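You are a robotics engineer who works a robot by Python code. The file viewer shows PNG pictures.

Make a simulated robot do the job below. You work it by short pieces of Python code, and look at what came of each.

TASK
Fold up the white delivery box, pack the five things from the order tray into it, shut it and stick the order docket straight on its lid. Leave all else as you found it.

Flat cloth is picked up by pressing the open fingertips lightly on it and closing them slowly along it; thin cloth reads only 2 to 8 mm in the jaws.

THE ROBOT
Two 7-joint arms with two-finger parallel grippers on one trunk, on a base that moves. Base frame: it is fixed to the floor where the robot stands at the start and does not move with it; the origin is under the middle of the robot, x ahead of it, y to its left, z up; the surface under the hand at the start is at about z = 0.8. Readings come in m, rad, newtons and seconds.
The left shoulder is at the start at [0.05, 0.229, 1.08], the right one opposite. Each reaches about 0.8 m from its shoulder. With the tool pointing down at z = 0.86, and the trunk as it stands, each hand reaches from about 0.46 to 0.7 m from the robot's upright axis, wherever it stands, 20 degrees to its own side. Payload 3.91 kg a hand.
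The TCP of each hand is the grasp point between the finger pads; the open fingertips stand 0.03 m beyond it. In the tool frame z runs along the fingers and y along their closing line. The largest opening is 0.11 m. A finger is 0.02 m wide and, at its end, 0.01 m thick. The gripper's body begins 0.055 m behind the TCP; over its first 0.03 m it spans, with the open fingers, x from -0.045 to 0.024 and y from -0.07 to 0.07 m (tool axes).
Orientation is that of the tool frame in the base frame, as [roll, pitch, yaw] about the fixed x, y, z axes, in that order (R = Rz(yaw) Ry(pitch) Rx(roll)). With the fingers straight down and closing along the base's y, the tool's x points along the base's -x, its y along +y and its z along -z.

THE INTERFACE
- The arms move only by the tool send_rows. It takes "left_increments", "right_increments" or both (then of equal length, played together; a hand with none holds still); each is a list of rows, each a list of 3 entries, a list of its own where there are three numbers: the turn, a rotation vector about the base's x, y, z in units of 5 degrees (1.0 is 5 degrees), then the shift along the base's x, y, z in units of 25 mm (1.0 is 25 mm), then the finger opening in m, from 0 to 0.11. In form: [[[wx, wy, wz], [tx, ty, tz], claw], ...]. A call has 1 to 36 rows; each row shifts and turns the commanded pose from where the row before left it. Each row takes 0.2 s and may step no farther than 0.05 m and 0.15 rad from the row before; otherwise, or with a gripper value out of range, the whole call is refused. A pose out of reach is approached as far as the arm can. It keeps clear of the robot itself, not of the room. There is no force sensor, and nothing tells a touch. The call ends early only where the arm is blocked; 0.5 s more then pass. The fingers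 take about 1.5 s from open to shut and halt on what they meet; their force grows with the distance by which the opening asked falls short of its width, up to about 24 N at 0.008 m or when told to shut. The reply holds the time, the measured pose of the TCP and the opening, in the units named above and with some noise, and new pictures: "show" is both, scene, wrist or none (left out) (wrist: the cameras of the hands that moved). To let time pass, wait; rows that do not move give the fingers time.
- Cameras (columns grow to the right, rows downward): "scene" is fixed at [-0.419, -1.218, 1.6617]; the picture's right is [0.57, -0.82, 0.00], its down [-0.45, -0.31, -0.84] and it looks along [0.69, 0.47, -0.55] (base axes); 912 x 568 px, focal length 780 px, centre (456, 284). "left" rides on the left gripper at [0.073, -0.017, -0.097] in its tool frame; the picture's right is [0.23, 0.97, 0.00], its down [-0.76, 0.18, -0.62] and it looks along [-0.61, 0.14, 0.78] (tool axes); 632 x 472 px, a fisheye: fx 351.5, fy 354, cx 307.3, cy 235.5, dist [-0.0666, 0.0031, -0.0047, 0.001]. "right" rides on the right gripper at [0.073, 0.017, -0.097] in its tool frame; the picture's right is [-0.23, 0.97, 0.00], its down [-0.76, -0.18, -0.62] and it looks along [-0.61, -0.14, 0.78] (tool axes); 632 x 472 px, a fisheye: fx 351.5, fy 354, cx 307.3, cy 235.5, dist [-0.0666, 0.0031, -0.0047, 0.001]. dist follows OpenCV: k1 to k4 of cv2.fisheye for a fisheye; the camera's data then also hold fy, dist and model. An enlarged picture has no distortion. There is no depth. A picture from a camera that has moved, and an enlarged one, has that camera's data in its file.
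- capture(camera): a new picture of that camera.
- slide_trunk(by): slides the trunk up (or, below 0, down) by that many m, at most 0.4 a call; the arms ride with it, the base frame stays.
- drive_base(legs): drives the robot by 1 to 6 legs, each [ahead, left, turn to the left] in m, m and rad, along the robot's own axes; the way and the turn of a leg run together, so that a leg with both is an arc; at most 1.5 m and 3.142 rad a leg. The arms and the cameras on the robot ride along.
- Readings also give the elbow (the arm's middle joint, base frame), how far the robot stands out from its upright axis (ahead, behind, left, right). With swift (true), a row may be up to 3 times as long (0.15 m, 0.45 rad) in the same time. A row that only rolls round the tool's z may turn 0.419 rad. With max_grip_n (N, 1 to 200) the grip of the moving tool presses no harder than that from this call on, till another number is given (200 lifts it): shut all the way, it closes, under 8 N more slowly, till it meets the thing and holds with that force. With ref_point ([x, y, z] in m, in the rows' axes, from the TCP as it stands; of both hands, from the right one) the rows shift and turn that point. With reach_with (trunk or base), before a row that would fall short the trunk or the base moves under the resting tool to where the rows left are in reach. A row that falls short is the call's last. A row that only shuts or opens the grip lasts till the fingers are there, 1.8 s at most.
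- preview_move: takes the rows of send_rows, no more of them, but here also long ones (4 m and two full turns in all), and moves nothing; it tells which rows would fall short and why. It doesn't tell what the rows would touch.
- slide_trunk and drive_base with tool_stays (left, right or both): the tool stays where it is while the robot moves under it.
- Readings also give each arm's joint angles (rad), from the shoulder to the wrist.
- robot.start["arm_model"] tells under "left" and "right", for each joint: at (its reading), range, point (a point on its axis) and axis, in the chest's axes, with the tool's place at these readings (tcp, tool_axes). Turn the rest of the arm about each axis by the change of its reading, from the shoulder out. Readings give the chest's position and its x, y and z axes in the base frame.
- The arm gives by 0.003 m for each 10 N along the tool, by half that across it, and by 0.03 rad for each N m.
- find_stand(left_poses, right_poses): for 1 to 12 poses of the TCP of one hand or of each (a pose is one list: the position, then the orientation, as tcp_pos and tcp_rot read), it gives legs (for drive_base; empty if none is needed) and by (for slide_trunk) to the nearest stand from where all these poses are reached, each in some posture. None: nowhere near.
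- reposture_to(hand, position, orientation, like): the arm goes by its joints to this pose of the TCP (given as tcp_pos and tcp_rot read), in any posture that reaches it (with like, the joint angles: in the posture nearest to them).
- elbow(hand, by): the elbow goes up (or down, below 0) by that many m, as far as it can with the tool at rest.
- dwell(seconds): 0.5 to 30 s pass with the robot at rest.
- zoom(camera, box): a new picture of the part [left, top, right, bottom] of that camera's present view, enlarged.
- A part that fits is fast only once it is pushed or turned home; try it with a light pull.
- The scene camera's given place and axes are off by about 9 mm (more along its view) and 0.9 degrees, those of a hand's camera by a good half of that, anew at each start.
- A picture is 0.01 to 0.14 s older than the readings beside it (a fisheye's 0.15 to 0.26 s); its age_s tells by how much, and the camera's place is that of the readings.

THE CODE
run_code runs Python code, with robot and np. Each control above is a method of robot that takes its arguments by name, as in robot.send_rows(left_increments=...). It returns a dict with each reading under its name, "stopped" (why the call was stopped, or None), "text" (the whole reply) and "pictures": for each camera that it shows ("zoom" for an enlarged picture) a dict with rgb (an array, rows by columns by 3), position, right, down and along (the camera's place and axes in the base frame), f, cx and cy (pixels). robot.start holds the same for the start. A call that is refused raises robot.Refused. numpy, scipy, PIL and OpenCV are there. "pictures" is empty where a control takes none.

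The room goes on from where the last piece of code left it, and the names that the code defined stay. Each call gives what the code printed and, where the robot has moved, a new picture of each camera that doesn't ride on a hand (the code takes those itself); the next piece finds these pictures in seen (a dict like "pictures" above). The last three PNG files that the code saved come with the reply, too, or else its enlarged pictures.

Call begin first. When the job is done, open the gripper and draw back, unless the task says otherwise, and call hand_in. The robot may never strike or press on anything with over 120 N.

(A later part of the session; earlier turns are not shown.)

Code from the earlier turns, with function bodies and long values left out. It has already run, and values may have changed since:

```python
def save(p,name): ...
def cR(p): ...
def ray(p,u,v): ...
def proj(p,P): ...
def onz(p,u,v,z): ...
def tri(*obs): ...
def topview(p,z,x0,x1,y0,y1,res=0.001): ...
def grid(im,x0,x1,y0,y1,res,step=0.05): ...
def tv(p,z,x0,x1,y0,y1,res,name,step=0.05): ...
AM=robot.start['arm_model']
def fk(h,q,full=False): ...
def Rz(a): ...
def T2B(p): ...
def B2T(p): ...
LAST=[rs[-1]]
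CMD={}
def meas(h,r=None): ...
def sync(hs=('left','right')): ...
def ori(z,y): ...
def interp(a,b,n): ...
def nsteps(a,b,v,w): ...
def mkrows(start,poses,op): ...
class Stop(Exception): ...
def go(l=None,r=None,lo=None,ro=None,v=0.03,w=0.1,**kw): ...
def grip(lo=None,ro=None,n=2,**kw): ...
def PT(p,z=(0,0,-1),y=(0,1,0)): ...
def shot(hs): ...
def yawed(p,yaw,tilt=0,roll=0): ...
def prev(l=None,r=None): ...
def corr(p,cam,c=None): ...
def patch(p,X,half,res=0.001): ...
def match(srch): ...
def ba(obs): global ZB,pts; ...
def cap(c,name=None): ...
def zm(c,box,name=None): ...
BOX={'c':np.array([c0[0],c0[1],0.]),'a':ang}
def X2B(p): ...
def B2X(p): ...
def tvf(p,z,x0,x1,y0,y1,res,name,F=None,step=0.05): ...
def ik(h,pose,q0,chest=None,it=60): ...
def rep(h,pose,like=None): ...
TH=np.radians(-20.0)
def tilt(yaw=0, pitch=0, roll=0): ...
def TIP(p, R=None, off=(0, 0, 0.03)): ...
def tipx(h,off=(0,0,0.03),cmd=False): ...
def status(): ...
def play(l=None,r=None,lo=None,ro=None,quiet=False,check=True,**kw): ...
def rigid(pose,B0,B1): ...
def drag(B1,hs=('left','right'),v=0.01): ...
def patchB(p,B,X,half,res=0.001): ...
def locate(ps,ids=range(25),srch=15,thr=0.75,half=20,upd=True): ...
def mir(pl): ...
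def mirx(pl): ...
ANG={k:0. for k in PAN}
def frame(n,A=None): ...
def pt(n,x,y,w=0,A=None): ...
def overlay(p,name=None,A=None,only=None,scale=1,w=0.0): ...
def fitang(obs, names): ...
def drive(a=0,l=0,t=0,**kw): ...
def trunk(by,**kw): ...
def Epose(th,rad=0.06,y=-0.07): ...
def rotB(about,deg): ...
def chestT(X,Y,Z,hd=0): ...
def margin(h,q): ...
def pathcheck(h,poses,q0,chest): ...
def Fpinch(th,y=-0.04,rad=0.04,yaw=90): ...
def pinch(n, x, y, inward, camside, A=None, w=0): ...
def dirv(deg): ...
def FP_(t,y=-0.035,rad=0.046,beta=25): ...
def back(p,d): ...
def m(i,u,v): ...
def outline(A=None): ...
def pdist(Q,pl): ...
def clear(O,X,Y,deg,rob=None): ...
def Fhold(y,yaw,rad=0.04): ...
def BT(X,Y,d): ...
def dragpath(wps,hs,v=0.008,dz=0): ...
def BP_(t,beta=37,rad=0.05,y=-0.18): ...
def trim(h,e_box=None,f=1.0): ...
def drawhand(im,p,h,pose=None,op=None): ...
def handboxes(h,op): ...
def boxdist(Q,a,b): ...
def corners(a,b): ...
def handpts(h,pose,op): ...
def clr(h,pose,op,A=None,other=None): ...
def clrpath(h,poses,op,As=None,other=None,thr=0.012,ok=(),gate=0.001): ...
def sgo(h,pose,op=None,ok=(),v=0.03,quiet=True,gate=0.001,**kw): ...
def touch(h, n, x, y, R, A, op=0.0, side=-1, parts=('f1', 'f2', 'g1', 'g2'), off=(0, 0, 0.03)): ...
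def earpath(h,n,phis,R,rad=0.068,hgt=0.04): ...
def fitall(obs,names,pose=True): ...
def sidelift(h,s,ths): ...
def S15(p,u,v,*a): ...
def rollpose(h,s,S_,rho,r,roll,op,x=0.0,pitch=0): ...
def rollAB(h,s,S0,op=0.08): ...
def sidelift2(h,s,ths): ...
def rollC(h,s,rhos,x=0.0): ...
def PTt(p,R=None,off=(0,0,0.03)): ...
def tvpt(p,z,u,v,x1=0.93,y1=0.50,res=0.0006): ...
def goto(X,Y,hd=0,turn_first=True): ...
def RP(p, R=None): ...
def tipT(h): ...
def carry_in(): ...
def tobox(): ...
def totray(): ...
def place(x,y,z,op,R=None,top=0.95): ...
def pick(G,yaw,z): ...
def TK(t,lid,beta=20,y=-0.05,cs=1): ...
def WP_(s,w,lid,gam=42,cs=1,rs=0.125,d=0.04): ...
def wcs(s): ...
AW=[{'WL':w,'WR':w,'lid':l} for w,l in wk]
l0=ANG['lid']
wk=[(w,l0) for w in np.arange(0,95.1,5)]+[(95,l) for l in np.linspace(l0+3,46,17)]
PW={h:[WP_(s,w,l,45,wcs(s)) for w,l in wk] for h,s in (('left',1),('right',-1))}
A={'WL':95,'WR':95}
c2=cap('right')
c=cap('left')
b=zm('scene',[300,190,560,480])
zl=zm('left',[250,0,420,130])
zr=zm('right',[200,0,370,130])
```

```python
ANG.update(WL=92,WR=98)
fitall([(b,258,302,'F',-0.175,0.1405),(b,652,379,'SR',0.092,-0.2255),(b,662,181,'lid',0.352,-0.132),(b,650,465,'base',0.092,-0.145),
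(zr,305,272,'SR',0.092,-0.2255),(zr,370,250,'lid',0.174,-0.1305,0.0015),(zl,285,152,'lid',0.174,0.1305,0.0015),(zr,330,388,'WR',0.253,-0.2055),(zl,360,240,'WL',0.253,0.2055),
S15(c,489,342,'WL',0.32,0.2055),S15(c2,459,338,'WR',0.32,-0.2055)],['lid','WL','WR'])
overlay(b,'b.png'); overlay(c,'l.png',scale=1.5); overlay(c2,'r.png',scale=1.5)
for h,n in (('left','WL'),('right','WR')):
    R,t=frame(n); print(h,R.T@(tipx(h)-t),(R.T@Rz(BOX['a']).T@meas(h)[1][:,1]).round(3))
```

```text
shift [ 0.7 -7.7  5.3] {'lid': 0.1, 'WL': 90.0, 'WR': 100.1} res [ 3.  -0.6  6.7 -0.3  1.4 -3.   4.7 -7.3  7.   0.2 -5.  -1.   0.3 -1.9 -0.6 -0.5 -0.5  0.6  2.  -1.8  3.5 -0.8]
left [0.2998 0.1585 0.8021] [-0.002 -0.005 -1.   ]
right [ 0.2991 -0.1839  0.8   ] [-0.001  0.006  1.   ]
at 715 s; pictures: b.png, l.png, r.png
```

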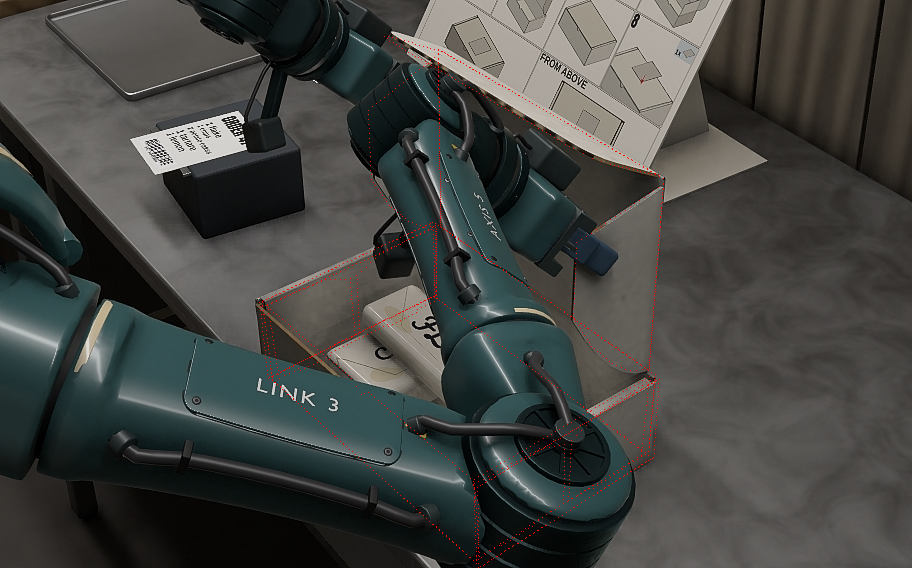

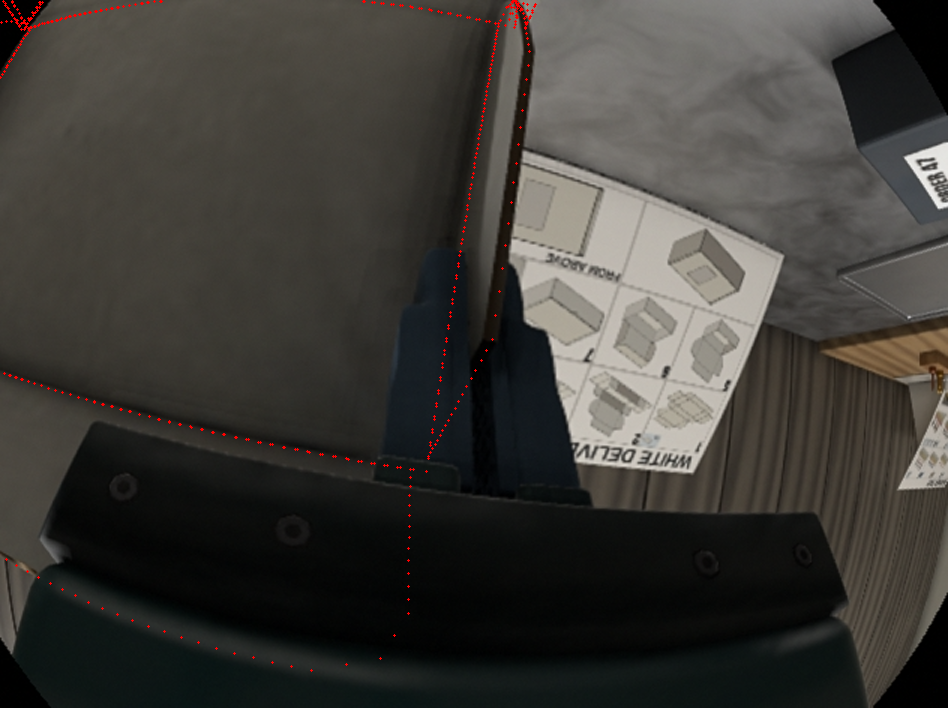

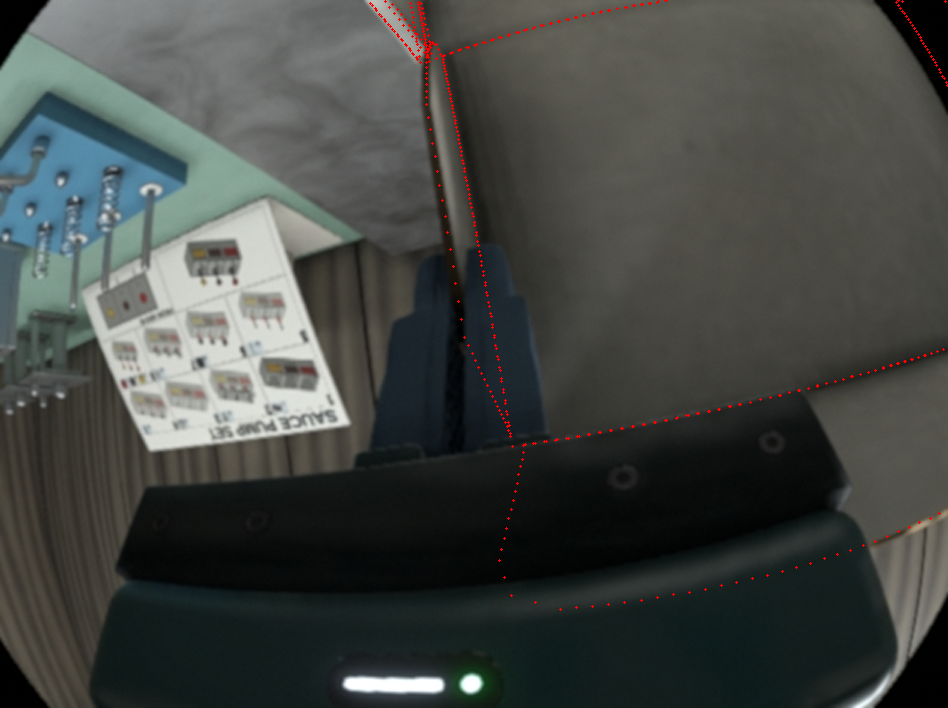

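```python
def pframe(n,A=None):
    R,t=frame(n,A); Rb=Rz(BOX['a']); return Rb@R,BOX['c']+Rb@t
def attach(h,n):
    R,t=pframe(n); return (n,R.T@(CMD[h][0]-t),R.T@CMD[h][1])
def follow(g,A):
    R,t=pframe(g[0],A); return t+R@g[1],R@g[2]
GL=attach('left','WL'); GR=attach('right','WR')
seq=[{'WL':90+5*k,'WR':100-5*k,'lid':0.1} for k in (0.33,0.66,1)]+[{'WL':95,'WR':95,'lid':l} for l in np.arange(2.5,25.1,2.5)]
play(l=[follow(GL,A) for A in seq],r=[follow(GR,A) for A in seq]); ANG.update(seq[-1]); LAST[0]=robot.dwell(seconds=0.5)
b=zm('scene',[300,190,560,480]); overlay(b,'b.png'); c2=cap('right'); overlay(c2,'r.png',scale=1.5); c=cap('left'); overlay(c,'l.png',scale=1.5);
```

```text
l tip [0.0159 0.1281 0.9887] err mm [-0.8  0.3 -0.4] rot [-0.6 -0.5 -0.8] open 0.0025 q [ 1.19  0.57 -1.79  2.13 -0.11 -1.67  1.84]
r tip [-0.0051 -0.1299  0.9798] err mm [ 0.4 -0.1  0.9] rot [-0.2 -0.4  0.2] open 0.002 q [ 0.82  0.81 -1.42  2.2  -0.28 -1.36  1.56]
at 719 s; pictures: scene, b.png, r.png, l.png
```

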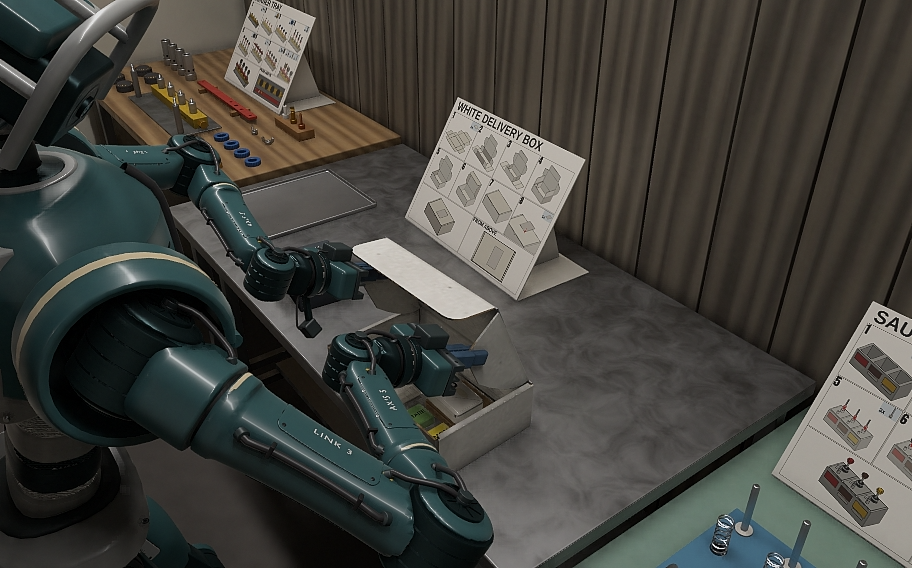

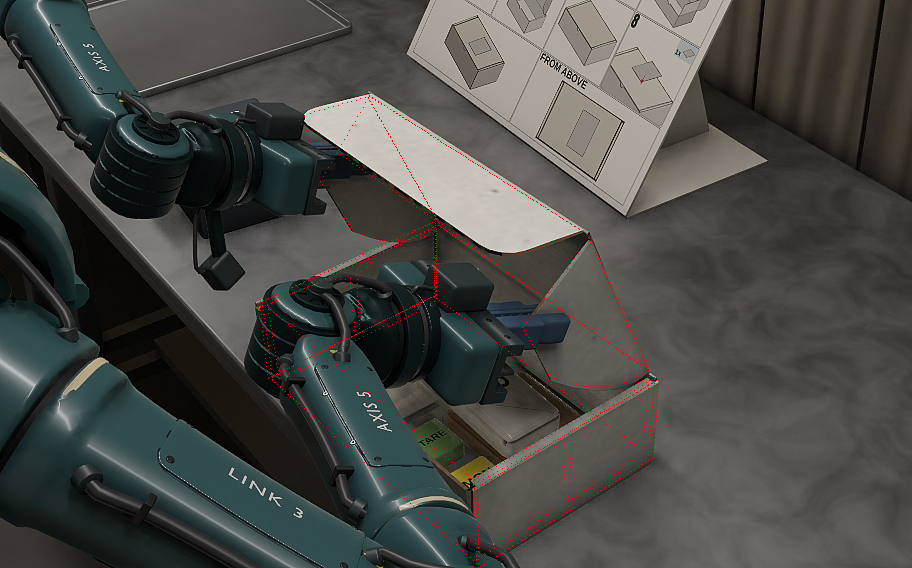

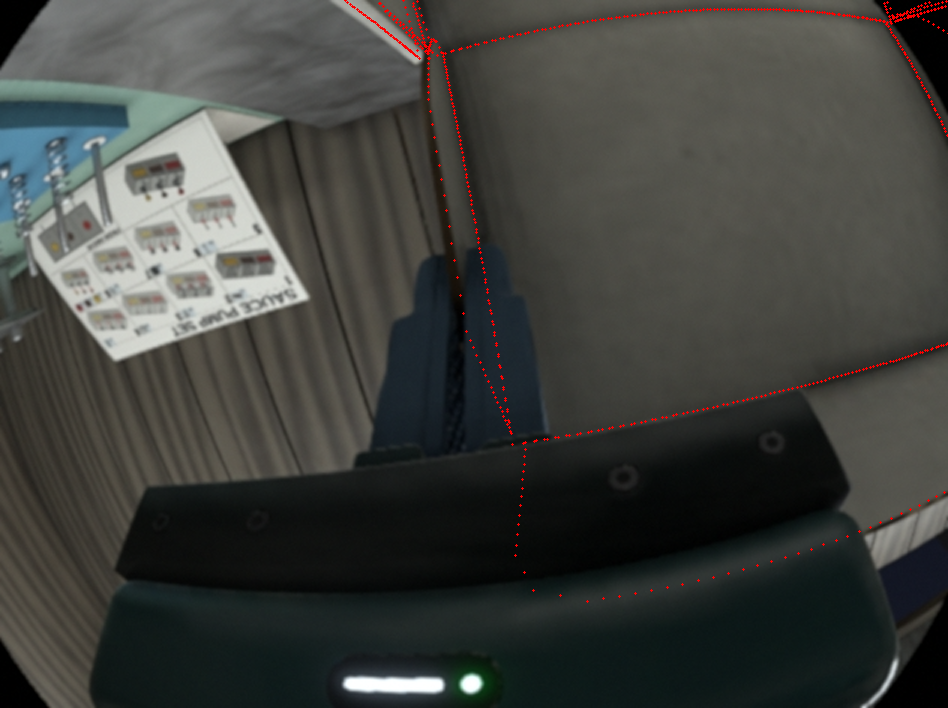

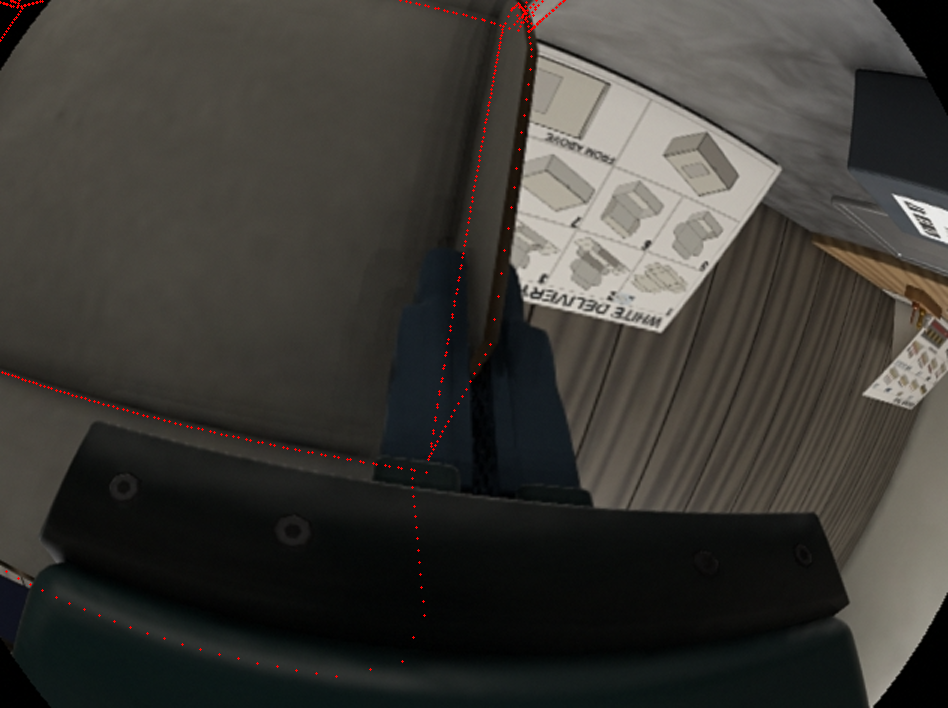

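```python
seq=[{'WL':95,'WR':95,'lid':l} for l in np.arange(27.5,50.1,2.5)]
PL_=[follow(GL,A) for A in seq]; PR_=[follow(GR,A) for A in seq]
clrpath('left',PL_,0.03,seq,gate=None,thr=0.02); clrpath('right',PR_,0.03,seq,gate=None,thr=0.02)
clrpath('left',PL_,0.003,seq,ok=('f-WL','g-WL','bump-tuck','rail-tuck'),thr=0.002); clrpath('right',PR_,0.003,seq,ok=('f-WR','g-WR','bump-tuck'),thr=0.002)
play(l=PL_,r=PR_); ANG.update(seq[-1]); LAST[0]=robot.dwell(seconds=0.5)
b=zm('scene',[300,230,560,480]); overlay(b,'b.png'); c2=cap('right'); overlay(c2,'r.png',scale=1.5); c=cap('left'); overlay(c,'l.png',scale=1.5);
```

```text
left clear: bump-tuck -5@8, rail-tuck 5@0, f-WL 12@4, g-WL 12@8, f-lid 16@0
right clear: f-WR 11@3, g-WR 11@3, bump-tuck 12@8
left clear: bump-tuck -5@8, f-WL -1@4, g-WL -1@4
right clear: f-WR -2@3, g-WR -2@3
l tip [-0.0211  0.1284  0.9463] err mm [-0.8  0.6 -1.3] rot [ 0.1 -0.5 -0.9] open 0.0025 q [ 0.91  0.48 -1.97  1.88 -0.81 -1.82  2.01]
r tip [-0.0354 -0.1299  0.9315] err mm [ 0.6 -0.   2.6] rot [-0.1 -0.5 -0.1] open 0.002 q [ 0.58  0.73 -1.59  1.9  -1.1  -1.4   2.  ]
at 722 s; pictures: scene, b.png, r.png, l.png
```

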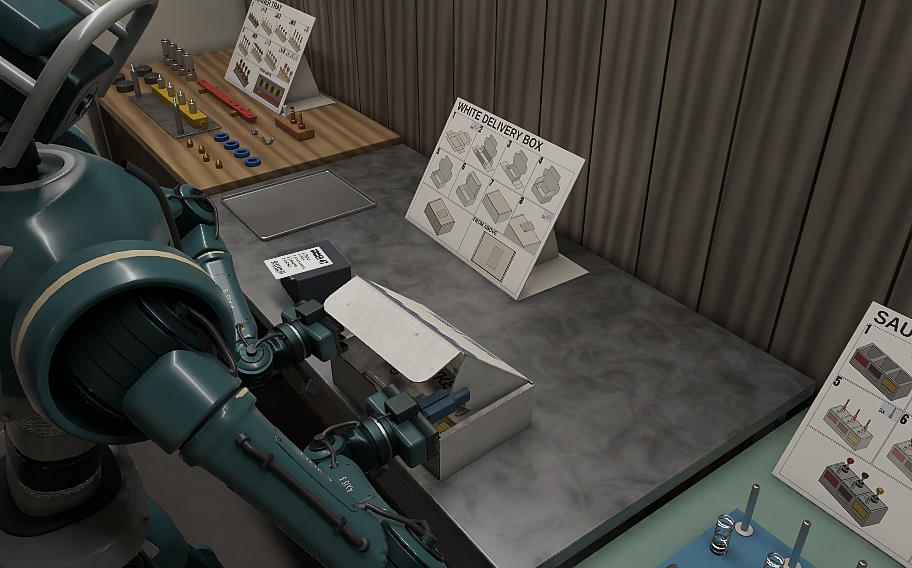

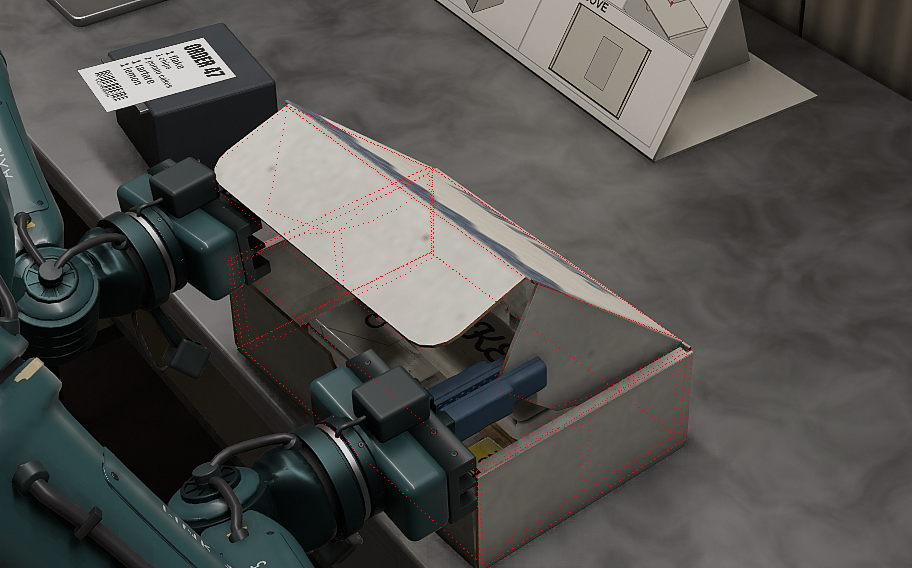

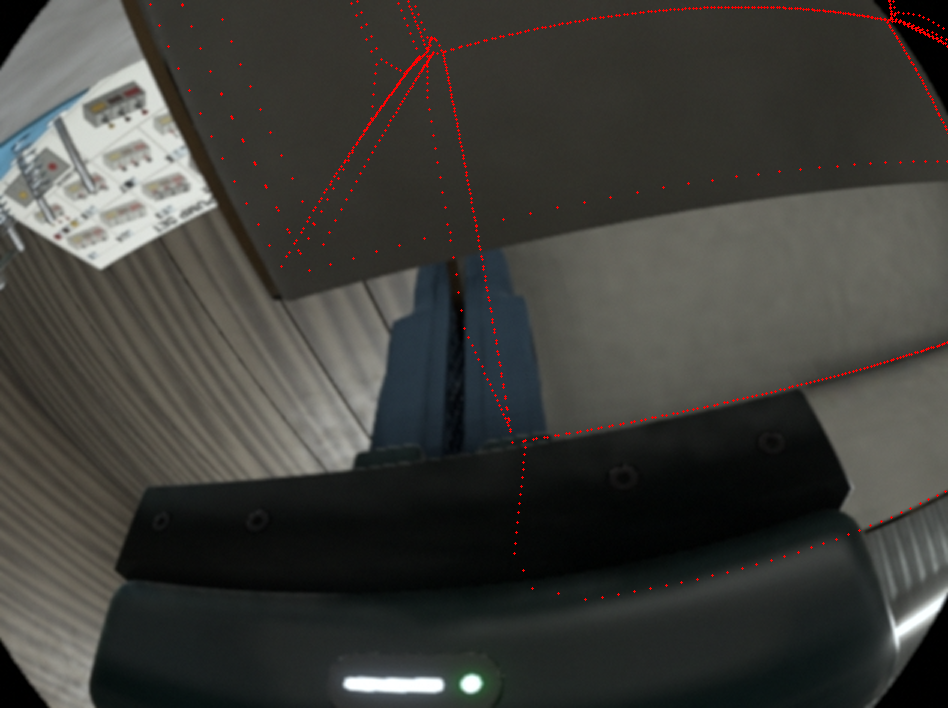

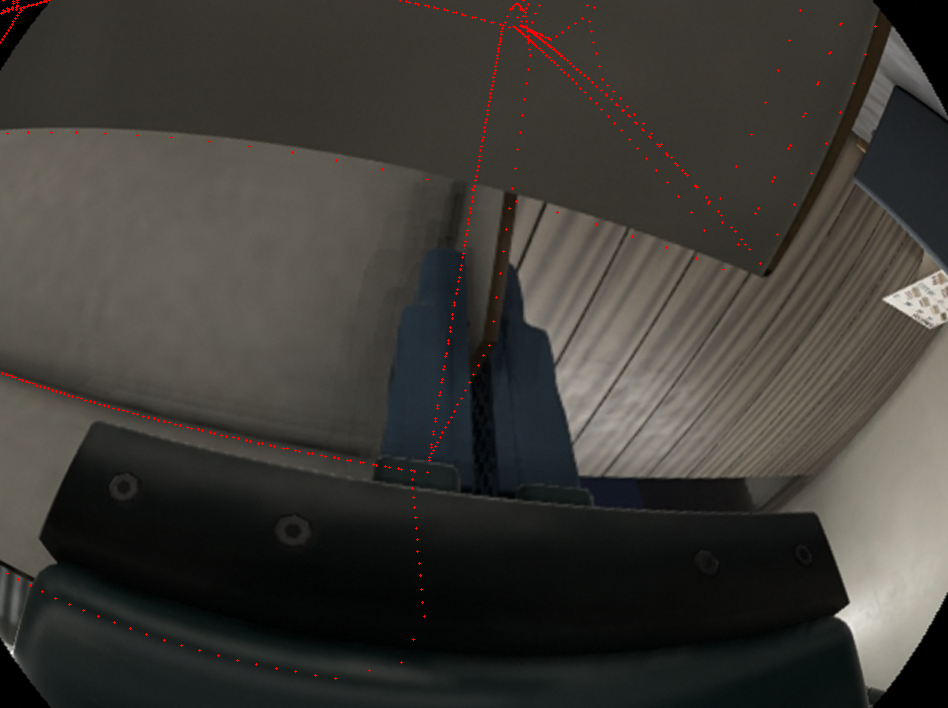

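```python
A={'WL':91.5,'WR':91.5,'lid':50}
play(l=[follow(GL,A)]*2,r=[follow(GR,A)]*2,quiet=True)
grip(lo=0.028,ro=0.028,quiet=True); LAST[0]=robot.dwell(seconds=0.5)
ANG.update(WL=89.5,WR=89.5)
go(l=back(CMD['left'],0.075),r=back(CMD['right'],0.075),v=0.012)
LAST[0]=robot.dwell(seconds=1)
b=zm('scene',[300,230,560,490]); overlay(b,'b.png'); c2=cap('right'); overlay(c2,'r.png',scale=1.5); c=cap('left'); overlay(c,'l.png',scale=1.5);
```

```text
l tip [-0.094   0.1289  0.9417] err mm [ 1.3  0.2 -1. ] rot [-0.   0.1 -0. ] open 0.0283 q [ 0.63  0.54 -1.84  2.01 -1.09 -1.82  1.79]
r tip [-0.1097 -0.1308  0.923 ] err mm [ 1.2  0.8 -1.1] rot [-0.2  0.2 -0.2] open 0.0283 q [ 0.48  0.81 -1.7   2.04 -1.25 -1.5   1.96]
at 727 s; pictures: scene, b.png, r.png, l.png
```

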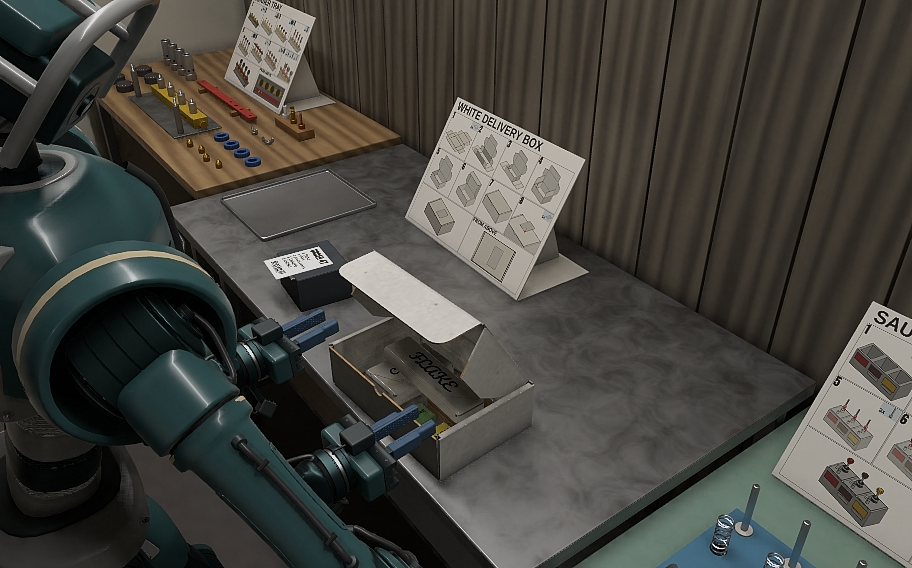

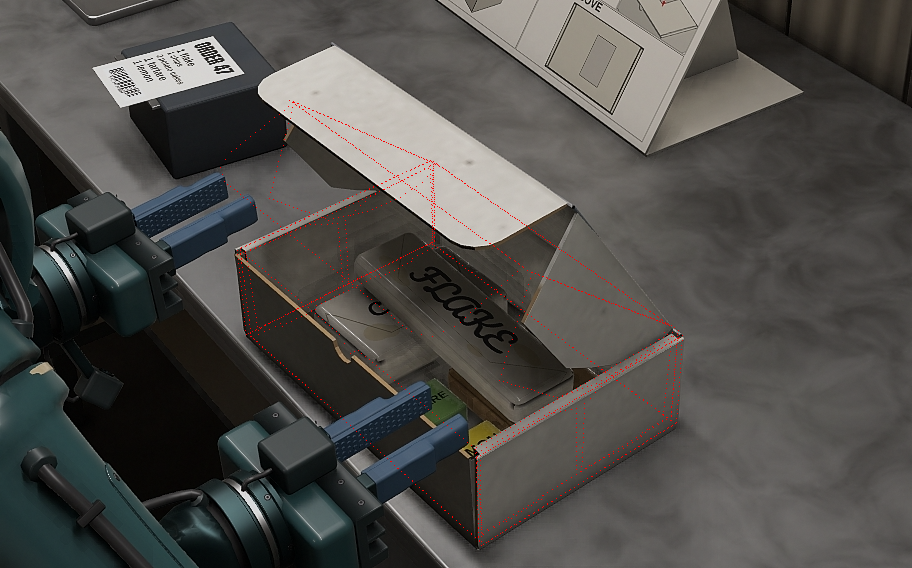

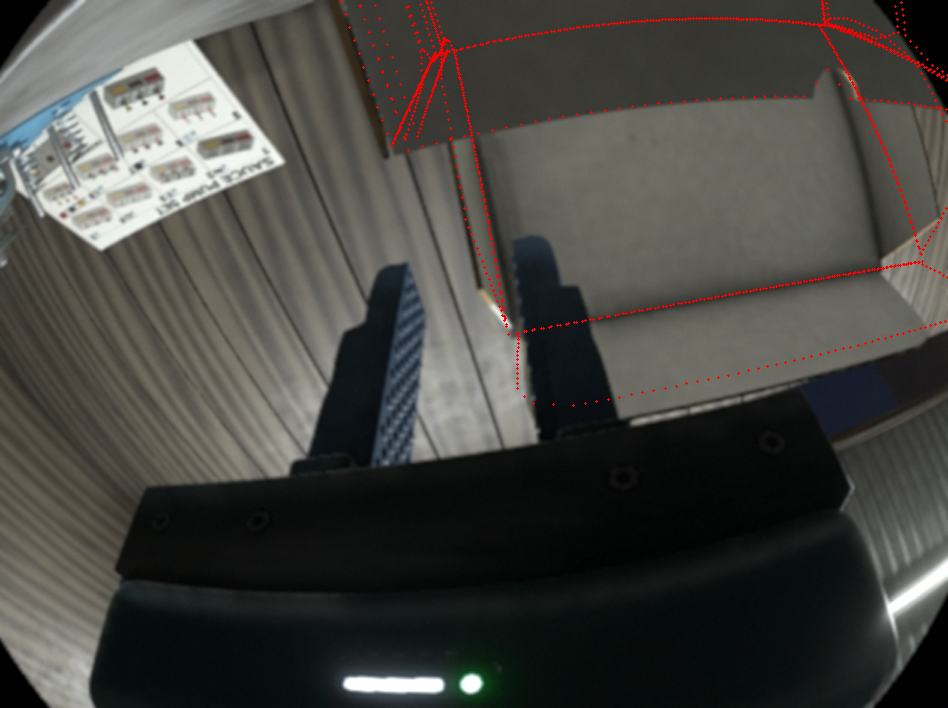

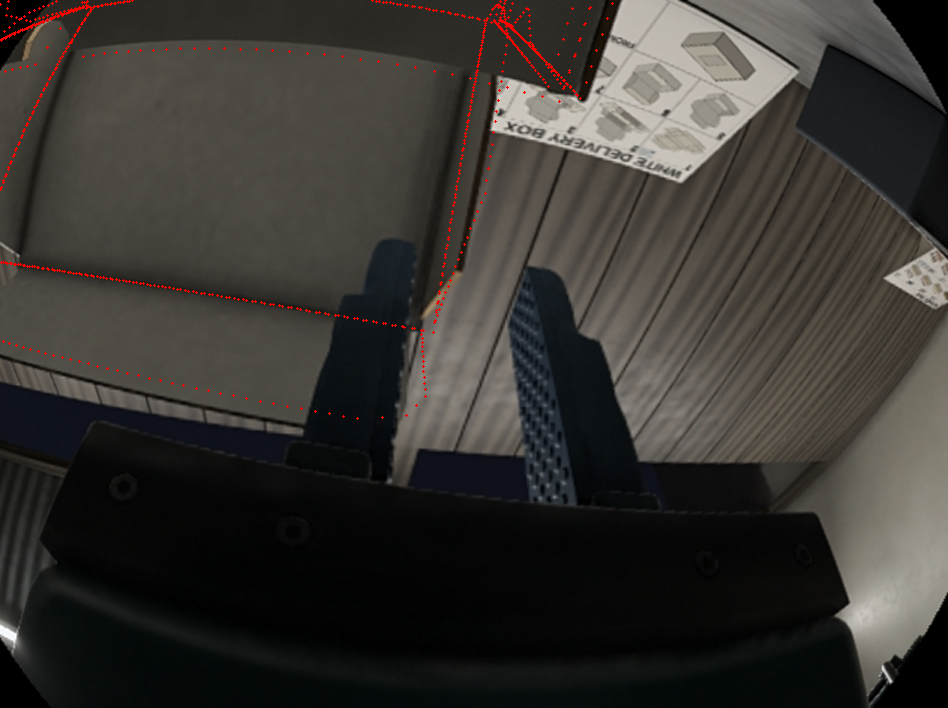

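```python
status()
print(ANG, BOX)
s=cap('scene','s.png')
b=zm('scene',[300,230,560,490],'b.png')
```

```text
l tip [-0.094   0.129   0.9417] err mm [ 1.3  0.3 -1.1] rot [-0.1 -0.   0.1] open 0.0283 q [ 0.63  0.54 -1.84  2.   -1.09 -1.82  1.79]
r tip [-0.1096 -0.1313  0.923 ] err mm [ 1.3  0.4 -1.1] rot [-0.2  0.3 -0.3] open 0.0283 q [ 0.48  0.81 -1.7   2.03 -1.25 -1.5   1.96]
{'base': 0.0, 'F': 89, 'FL': 90, 'FR': 90, 'B': 89, 'BL': 90, 'BR': 90, 'lid': np.float64(50.0), 'WL': 89.5, 'WR': 89.5, 'tuck': 60, 'SL': 90, 'TL': 90, 'IL': 90, 'SR': 90, 'TR': 90, 'IR': 90} {'c': array([ 0.3717, -0.6306,  0.    ]), 'a': np.float64(-0.2757173188836948)}
at 727 s; pictures: s.png, b.png
```

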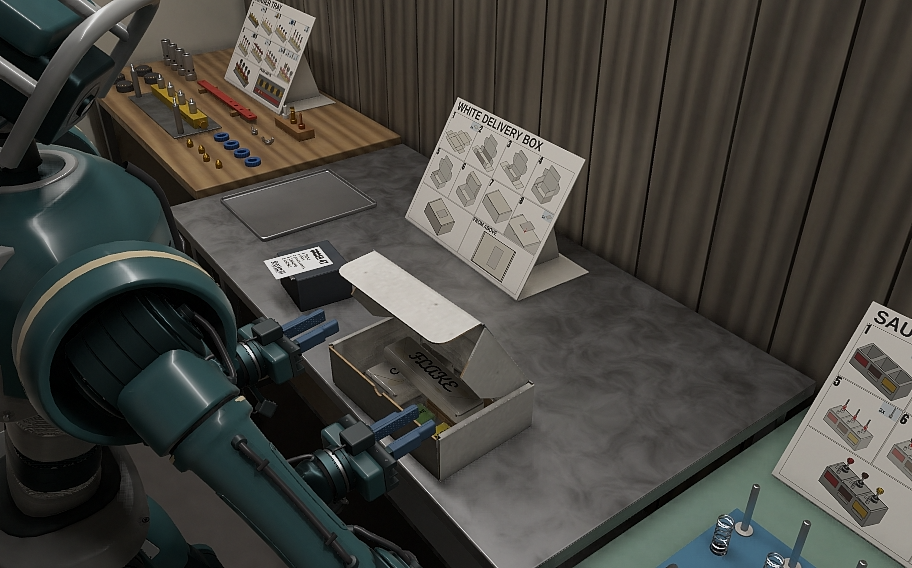

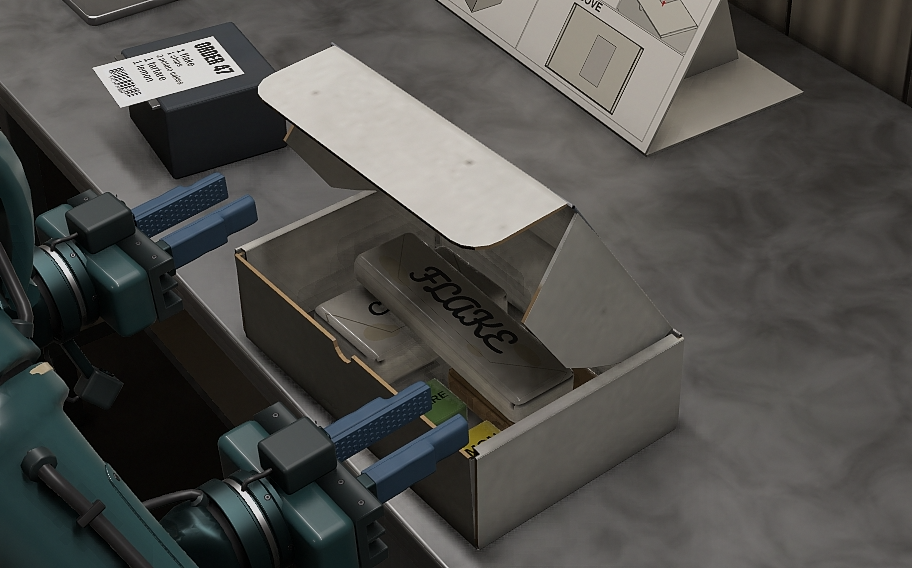

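```python
ANG['lid']=31
obs=[(b,334,45,'lid',0.352,0.132),(b,572,206,'lid',0.352,-0.132),(b,525,322,'WR',0.32,-0.2055),(b,287,143,'WL',0.32,0.2055)]
print(fitang(obs,['lid','WL','WR']))
print(ANG)
overlay(b,'o.png',scale=1.5)
```

```text
{'lid': np.float64(33.9), 'WL': np.float64(91.9), 'WR': np.float64(85.3)} [-4.9 -1.5  0.9 -1.2  0.4 -0.7 -0.3  0.4]
None
{'base': 0.0, 'F': 89, 'FL': 90, 'FR': 90, 'B': 89, 'BL': 90, 'BR': 90, 'lid': np.float64(33.88561181632375), 'WL': np.float64(91.90384076803775), 'WR': np.float64(85.33788710217176), 'tuck': 60, 'SL': 90, 'TL': 90, 'IL': 90, 'SR': 90, 'TR': 90, 'IR': 90}
at 727 s; pictures: o.png
```

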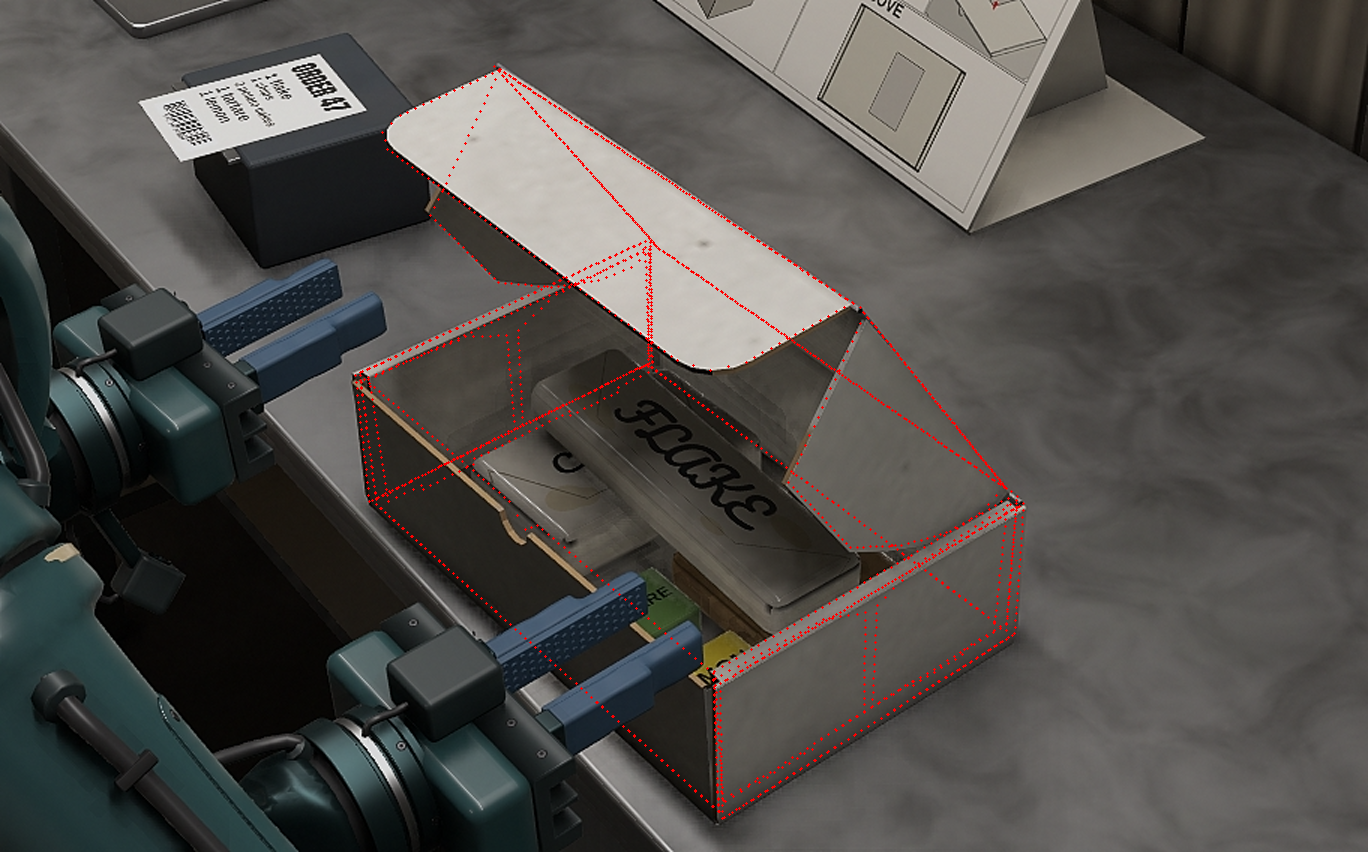

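```python
print(AM['left']['range'], AM['right']['range'])
def vblock(lid,tk,a,d,y,yaw=90,sq=0.0):
    A={'lid':lid,'tuck':tk}
    Pu=pt('lid',0.352-a,y,-0.0015,A); Pt=pt('tuck',0.352+d,y,-0.0015,A)
    v=Pu-Pt; w=np.linalg.norm(v); p=np.degrees(np.arctan2(v[2],v[0]))
    return TIP((Pu+Pt)/2,tilt(yaw,p)),w-sq,p,(Pu+Pt)/2
st=[(34,60),(45,60),(57,60),(57,80),(57,106),(65,106),(70,104)]
for a,d in [(0.055,0.055),(0.04,0.055)]:
  for s_ in st:
    P,w,p,m=vblock(*s_,a,d,-0.01); print(s_,round(w,4),round(p,1),m.round(3))
qr=np.array(LAST[0]['right_joint angles']); ql=np.array(LAST[0]['left_joint angles'])
def chain(ps,n=6):
    o=[ps[0]]
    for a_,b_ in zip(ps,ps[1:]): o+=interp(a_,b_,n)
    return o
for X in (0.071,0.03):
 for Z in (1.234,1.28):
  for yaw in (90,-90):
    ps=[vblock(*s_,0.05,0.055,-0.01,yaw)[0] for s_ in st]+[TIP((-0.08,-0.01,0.885),tilt(yaw,10))]
    q0=np.array([0.3,0.9,-1.0,1.3,0,0,0.])
    print(X,Z,yaw,pathcheck('right',chain(ps),qr,chestT(X,-0.449,Z)))
  print('  left',pathcheck('left',[TIP((0.104,0.03,0.84),tilt(-180,0))]*2,ql,chestT(X,-0.449,Z)))
```

```text
[[-1.15192, 2.96706], [-0.40143, 2.56563], [-2.56563, 2.56563], [0.03491, 2.51327], [-2.86234, 2.86234], [-2.00713, 2.00713], [-3.00197, 3.00197]] [[-1.15192, 2.96706], [-0.40143, 2.56563], [-2.56563, 2.56563], [0.03491, 2.51327], [-2.86234, 2.86234], [-2.00713, 2.00713], [-3.00197, 3.00197]]
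(34, 60) 0.0968 -27.0 [-0.017 -0.01   1.011]
(45, 60) 0.0968 -16.0 [-0.039 -0.01   0.988]
(57, 60) 0.0968 -4.0 [-0.057 -0.01   0.958]
(57, 80) 0.0862 6.0 [-0.052 -0.01   0.951]
(57, 106) 0.0686 19.0 [-0.042 -0.01   0.944]
(65, 106) 0.0686 27.0 [-0.048 -0.01   0.925]
(70, 104) 0.0701 31.0 [-0.052 -0.01   0.912]
(34, 60) 0.0841 -21.9 [-0.021 -0.01   1.017]
(45, 60) 0.0841 -10.9 [-0.044 -0.01   0.993]
(57, 60) 0.0841 1.1 [-0.064 -0.01   0.963]
(57, 80) 0.0753 13.4 [-0.058 -0.01   0.955]
(57, 106) 0.0608 30.4 [-0.048 -0.01   0.948]
(65, 106) 0.0608 38.4 [-0.055 -0.01   0.928]
(70, 104) 0.062 42.0 [-0.059 -0.01   0.915]
0.071 1.234 90 (np.float64(0.0), np.float64(0.21), (0, 6), array([ 1.28,  0.39, -1.68,  1.84,  1.08, -1.41, -0.14]))
0.071 1.234 -90 (np.float64(0.0003), np.float64(0.0), (42, 6), array([ 0.4 , -0.01, -0.66,  1.84,  0.16, -2.01,  2.21]))
  left (np.float64(0.1318), np.float64(0.0), (0, 2), array([ 1.16, -0.4 ,  1.17,  0.52, -1.26, -1.37,  3.  ]))
0.071 1.28 90 (np.float64(0.0), np.float64(0.25), (0, 6), array([ 1.11,  0.38, -1.62,  1.76,  0.94, -1.41, -0.2 ]))
0.071 1.28 -90 (np.float64(0.0), np.float64(0.13), (42, 6), array([ 0.31, -0.02, -0.63,  1.76,  0.07, -1.87,  2.15]))
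  left (np.float64(0.1616), np.float64(0.0), (0, 2), array([ 1.14, -0.36,  0.93,  0.15, -1.05, -1.25,  3.  ]))
0.03 1.234 90 (np.float64(0.0), np.float64(0.1), (0, 6), array([ 1.27,  0.36, -1.63,  1.68,  1.1 , -1.4 , -0.27]))
0.03 1.234 -90 (np.float64(0.0), np.float64(0.09), (0, 6), array([ 0.59,  0.09, -0.76,  1.68,  0.37, -1.91,  2.33]))
  left (np.float64(0.1502), np.float64(0.0), (0, 2), array([ 1.24, -0.32,  0.81,  0.11, -0.89, -1.31,  3.  ]))
0.03 1.28 90 (np.float64(0.0), np.float64(0.15), (0, 6), array([ 1.11,  0.34, -1.56,  1.61,  0.97, -1.38, -0.33]))
0.03 1.28 -90 (np.float64(0.0), np.float64(0.12), (0, 6), array([ 0.46,  0.02, -0.68,  1.61,  0.21, -1.81,  2.21]))
  left (np.float64(0.1662), np.float64(0.0), (0, 7), array([ 1.2 , -0.32,  0.48,  0.03, -0.56, -1.22,  3.  ]))
at 727 s; pictures: none, as the robot has not moved
```

```python
Lw=[CMD['left'],TIP((-0.06,0.24,0.93),tilt(0,70)),TIP((0.0,0.27,0.93),tilt(0,10)),TIP((0.08,0.26,0.93),tilt(-90,0)),TIP((0.15,0.22,0.92),tilt(-175,0)),TIP((0.15,0.04,0.90),tilt(-180,0)),TIP((0.104,0.04,0.84),tilt(-180,0))]
for Z in (1.2,1.234,1.27):
    print(Z,pathcheck('left',chain(Lw,10),ql,chestT(0.071,-0.449,Z)))
for a_,b_ in zip(Lw,Lw[1:]):
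    try: clrpath('left',interp(a_,b_,12),0.028,other=('right',CMD['right'],0.028),thr=0.03,gate=None)
    except Stop: pass
    print('-')
P0=vblock(34,60,0.05,0.055,-0.01,90)[0]
Rw=[CMD['right'],TIP((-0.13,-0.16,0.93),tilt(0,60)),TIP((-0.12,-0.22,0.96),tilt(45,20)),TIP((-0.08,-0.22,1.02),tilt(90,-5)),TIP((-0.02,-0.2,1.06),tilt(90,-25)),back(P0,0.045),P0]
for Z in (1.234,1.27):
    print(Z,pathcheck('right',chain(Rw,10),qr,chestT(0.071,-0.449,Z)))
for a_,b_ in zip(Rw,Rw[1:]):
    clrpath('right',interp(a_,b_,12),0.1,thr=0.03,gate=None)
    print('-')
```

```text
1.2 (np.float64(0.0183), np.float64(0.0), (53, 4), array([ 1.29, -0.06, -1.47,  0.58,  1.32, -1.4 , -2.43]))
1.234 (np.float64(0.0212), np.float64(0.0), (49, 4), array([ 1.23, -0.13, -1.41,  0.41,  1.25, -1.34, -2.51]))
1.27 (np.float64(0.0287), np.float64(0.03), (57, 4), array([ 1.17, -0.21, -1.35,  0.24,  1.18, -1.26, -2.6 ]))
-
-
-
-
-
left clear: bump-lid -3@11, g-B -0@11, g-lid -0@11, f-B 1@11, rail-lid 10@11, f-lid 12@9, rail-WL 27@11, wrist-lid 27@11
-
1.234 (np.float64(0.0018), np.float64(0.0), (13, 4), array([ 1.58,  0.08, -1.68,  0.95,  1.96, -1.8 , -0.76]))
1.27 (np.float64(0.0), np.float64(0.08), (14, 4), array([ 1.51,  0.07, -1.67,  0.92,  1.9 , -1.77, -0.78]))
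-
-
-
-
-
right clear: f-tuck 2@11, f-lid 2@11, g-lid 23@11, g-tuck 24@11
-
at 727 s; pictures: none, as the robot has not moved
```

```python
Lw=[CMD['left'],TIP((-0.08,0.25,0.93),tilt(0,70)),TIP((-0.02,0.29,0.94),tilt(0,10)),TIP((0.03,0.30,0.94),tilt(-90,0))]
for p in Lw[1:]: sgo('left',p,0.028)
Rw=[CMD['right'],TIP((-0.12,-0.20,0.91),tilt(0,70)),TIP((-0.05,-0.25,0.94),tilt(20,25)),TIP((-0.03,-0.25,0.98),tilt(90,0))]
print(pathcheck('right',chain(Rw,10),qr,chestT(0.071,-0.449,1.234)))
for p in Rw[1:]: sgo('right',p,0.028)
status()
```

```text
(np.float64(0.0), np.float64(0.14), (13, 4), array([ 1.49,  0.92, -1.57,  1.69,  1.52, -1.51, -0.87]))
l tip [0.0304 0.3008 0.94  ] err mm [0.6 0.8 0. ] rot [ 0.1  0.3 -0. ] open 0.0283 q [ 1.34  0.87 -1.48  1.54  1.42 -1.49 -0.83]
r tip [-0.0284 -0.25    0.9777] err mm [ 1.6 -0.1 -2.3] rot [0.1 0.  0.1] open 0.0283 q [ 1.48  0.92 -1.57  1.68  1.51 -1.51 -0.88]
at 741 s; pictures: scene
```

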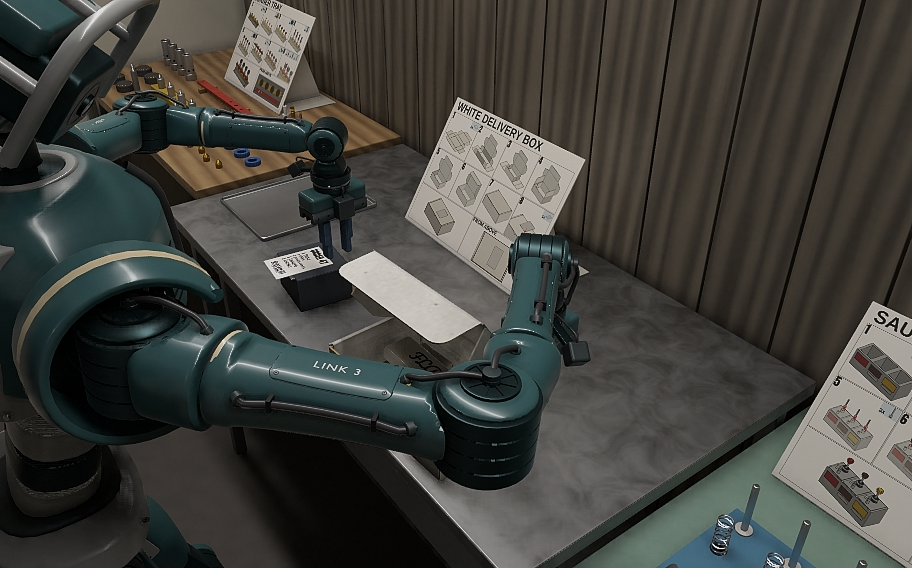

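```python
goto(0.10,-0.485,0)
status()
r1=cap('right'); l1=cap('left')
overlay(r1,'r.png',scale=1.5); overlay(l1,'l.png',scale=1.5)
```

```text
robot T [ 0.099 -0.487  0.   ] 0.1
l tip [0.0548 0.2628 0.9406] err mm [0. 0. 0.] rot [0. 0. 0.] open 0.0283 q [ 1.34  0.87 -1.48  1.54  1.42 -1.49 -0.83]
r tip [-0.0032 -0.2883  0.9776] err mm [0. 0. 0.] rot [0. 0. 0.] open 0.0283 q [ 1.48  0.92 -1.57  1.68  1.51 -1.51 -0.88]
at 742 s; pictures: scene, r.png, l.png
```

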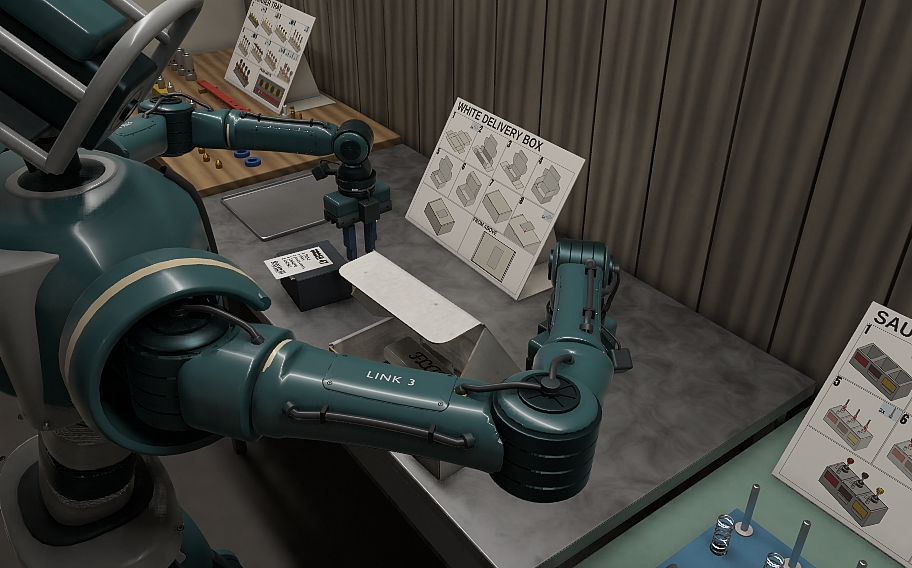

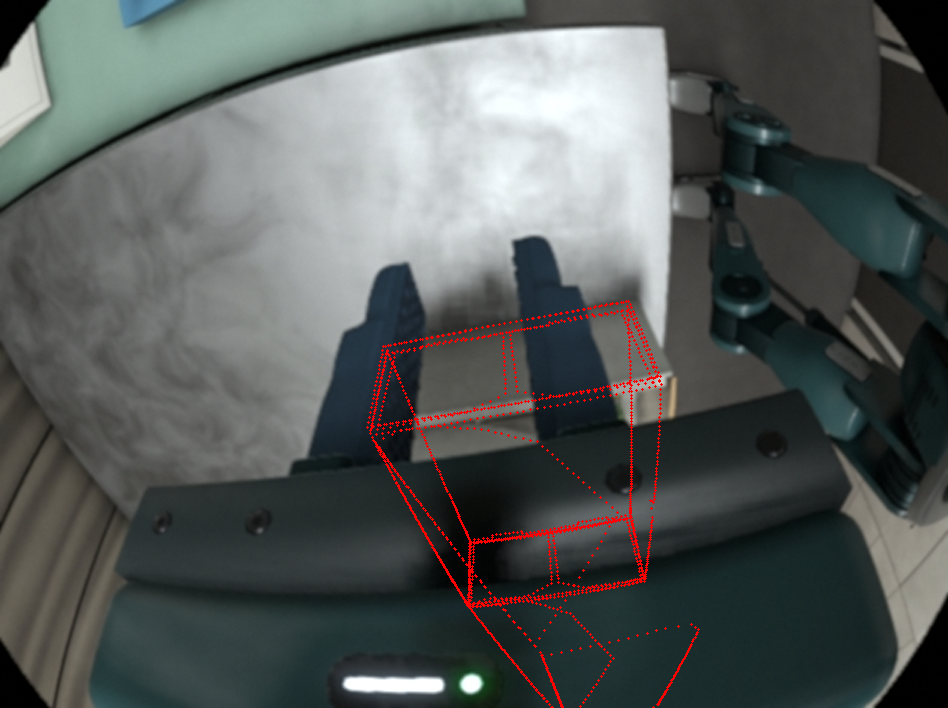

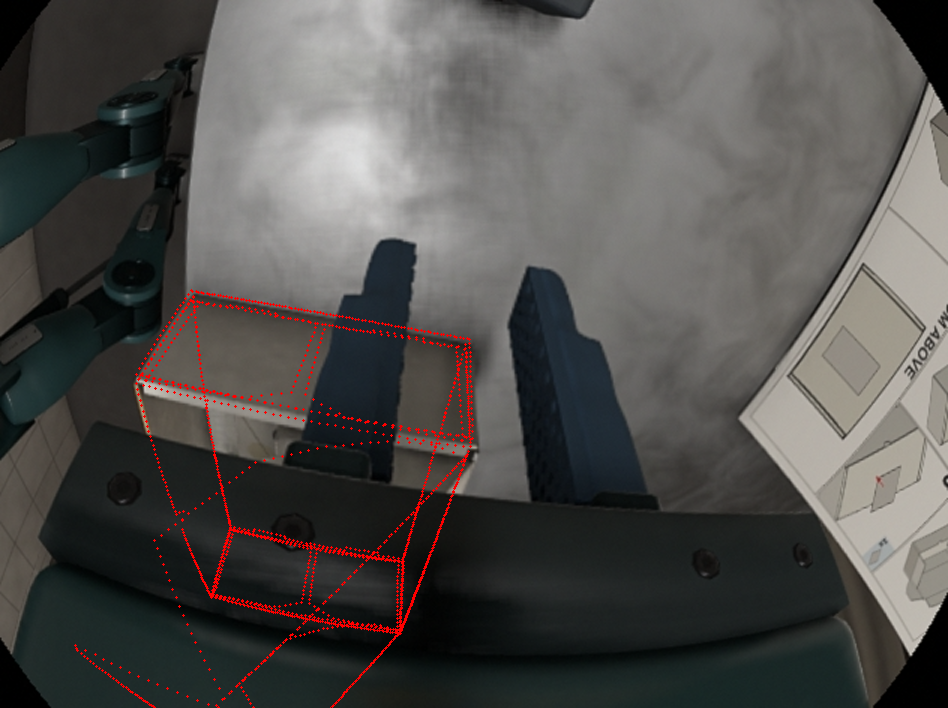

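```python
LAST[0]=robot.dwell(seconds=1); sync(); status()
r1=cap('right'); l1=cap('left')
overlay(r1,'r.png',scale=1.5); overlay(l1,'l.png',scale=1.5)
```

```text
l tip [0.0548 0.2629 0.9406] err mm [0. 0. 0.] rot [0. 0. 0.] open 0.0283 q [ 1.34  0.87 -1.48  1.54  1.42 -1.49 -0.83]
r tip [-0.0032 -0.2881  0.9779] err mm [0. 0. 0.] rot [0. 0. 0.] open 0.0283 q [ 1.48  0.92 -1.57  1.68  1.51 -1.51 -0.88]
at 743 s; pictures: scene, r.png, l.png
```

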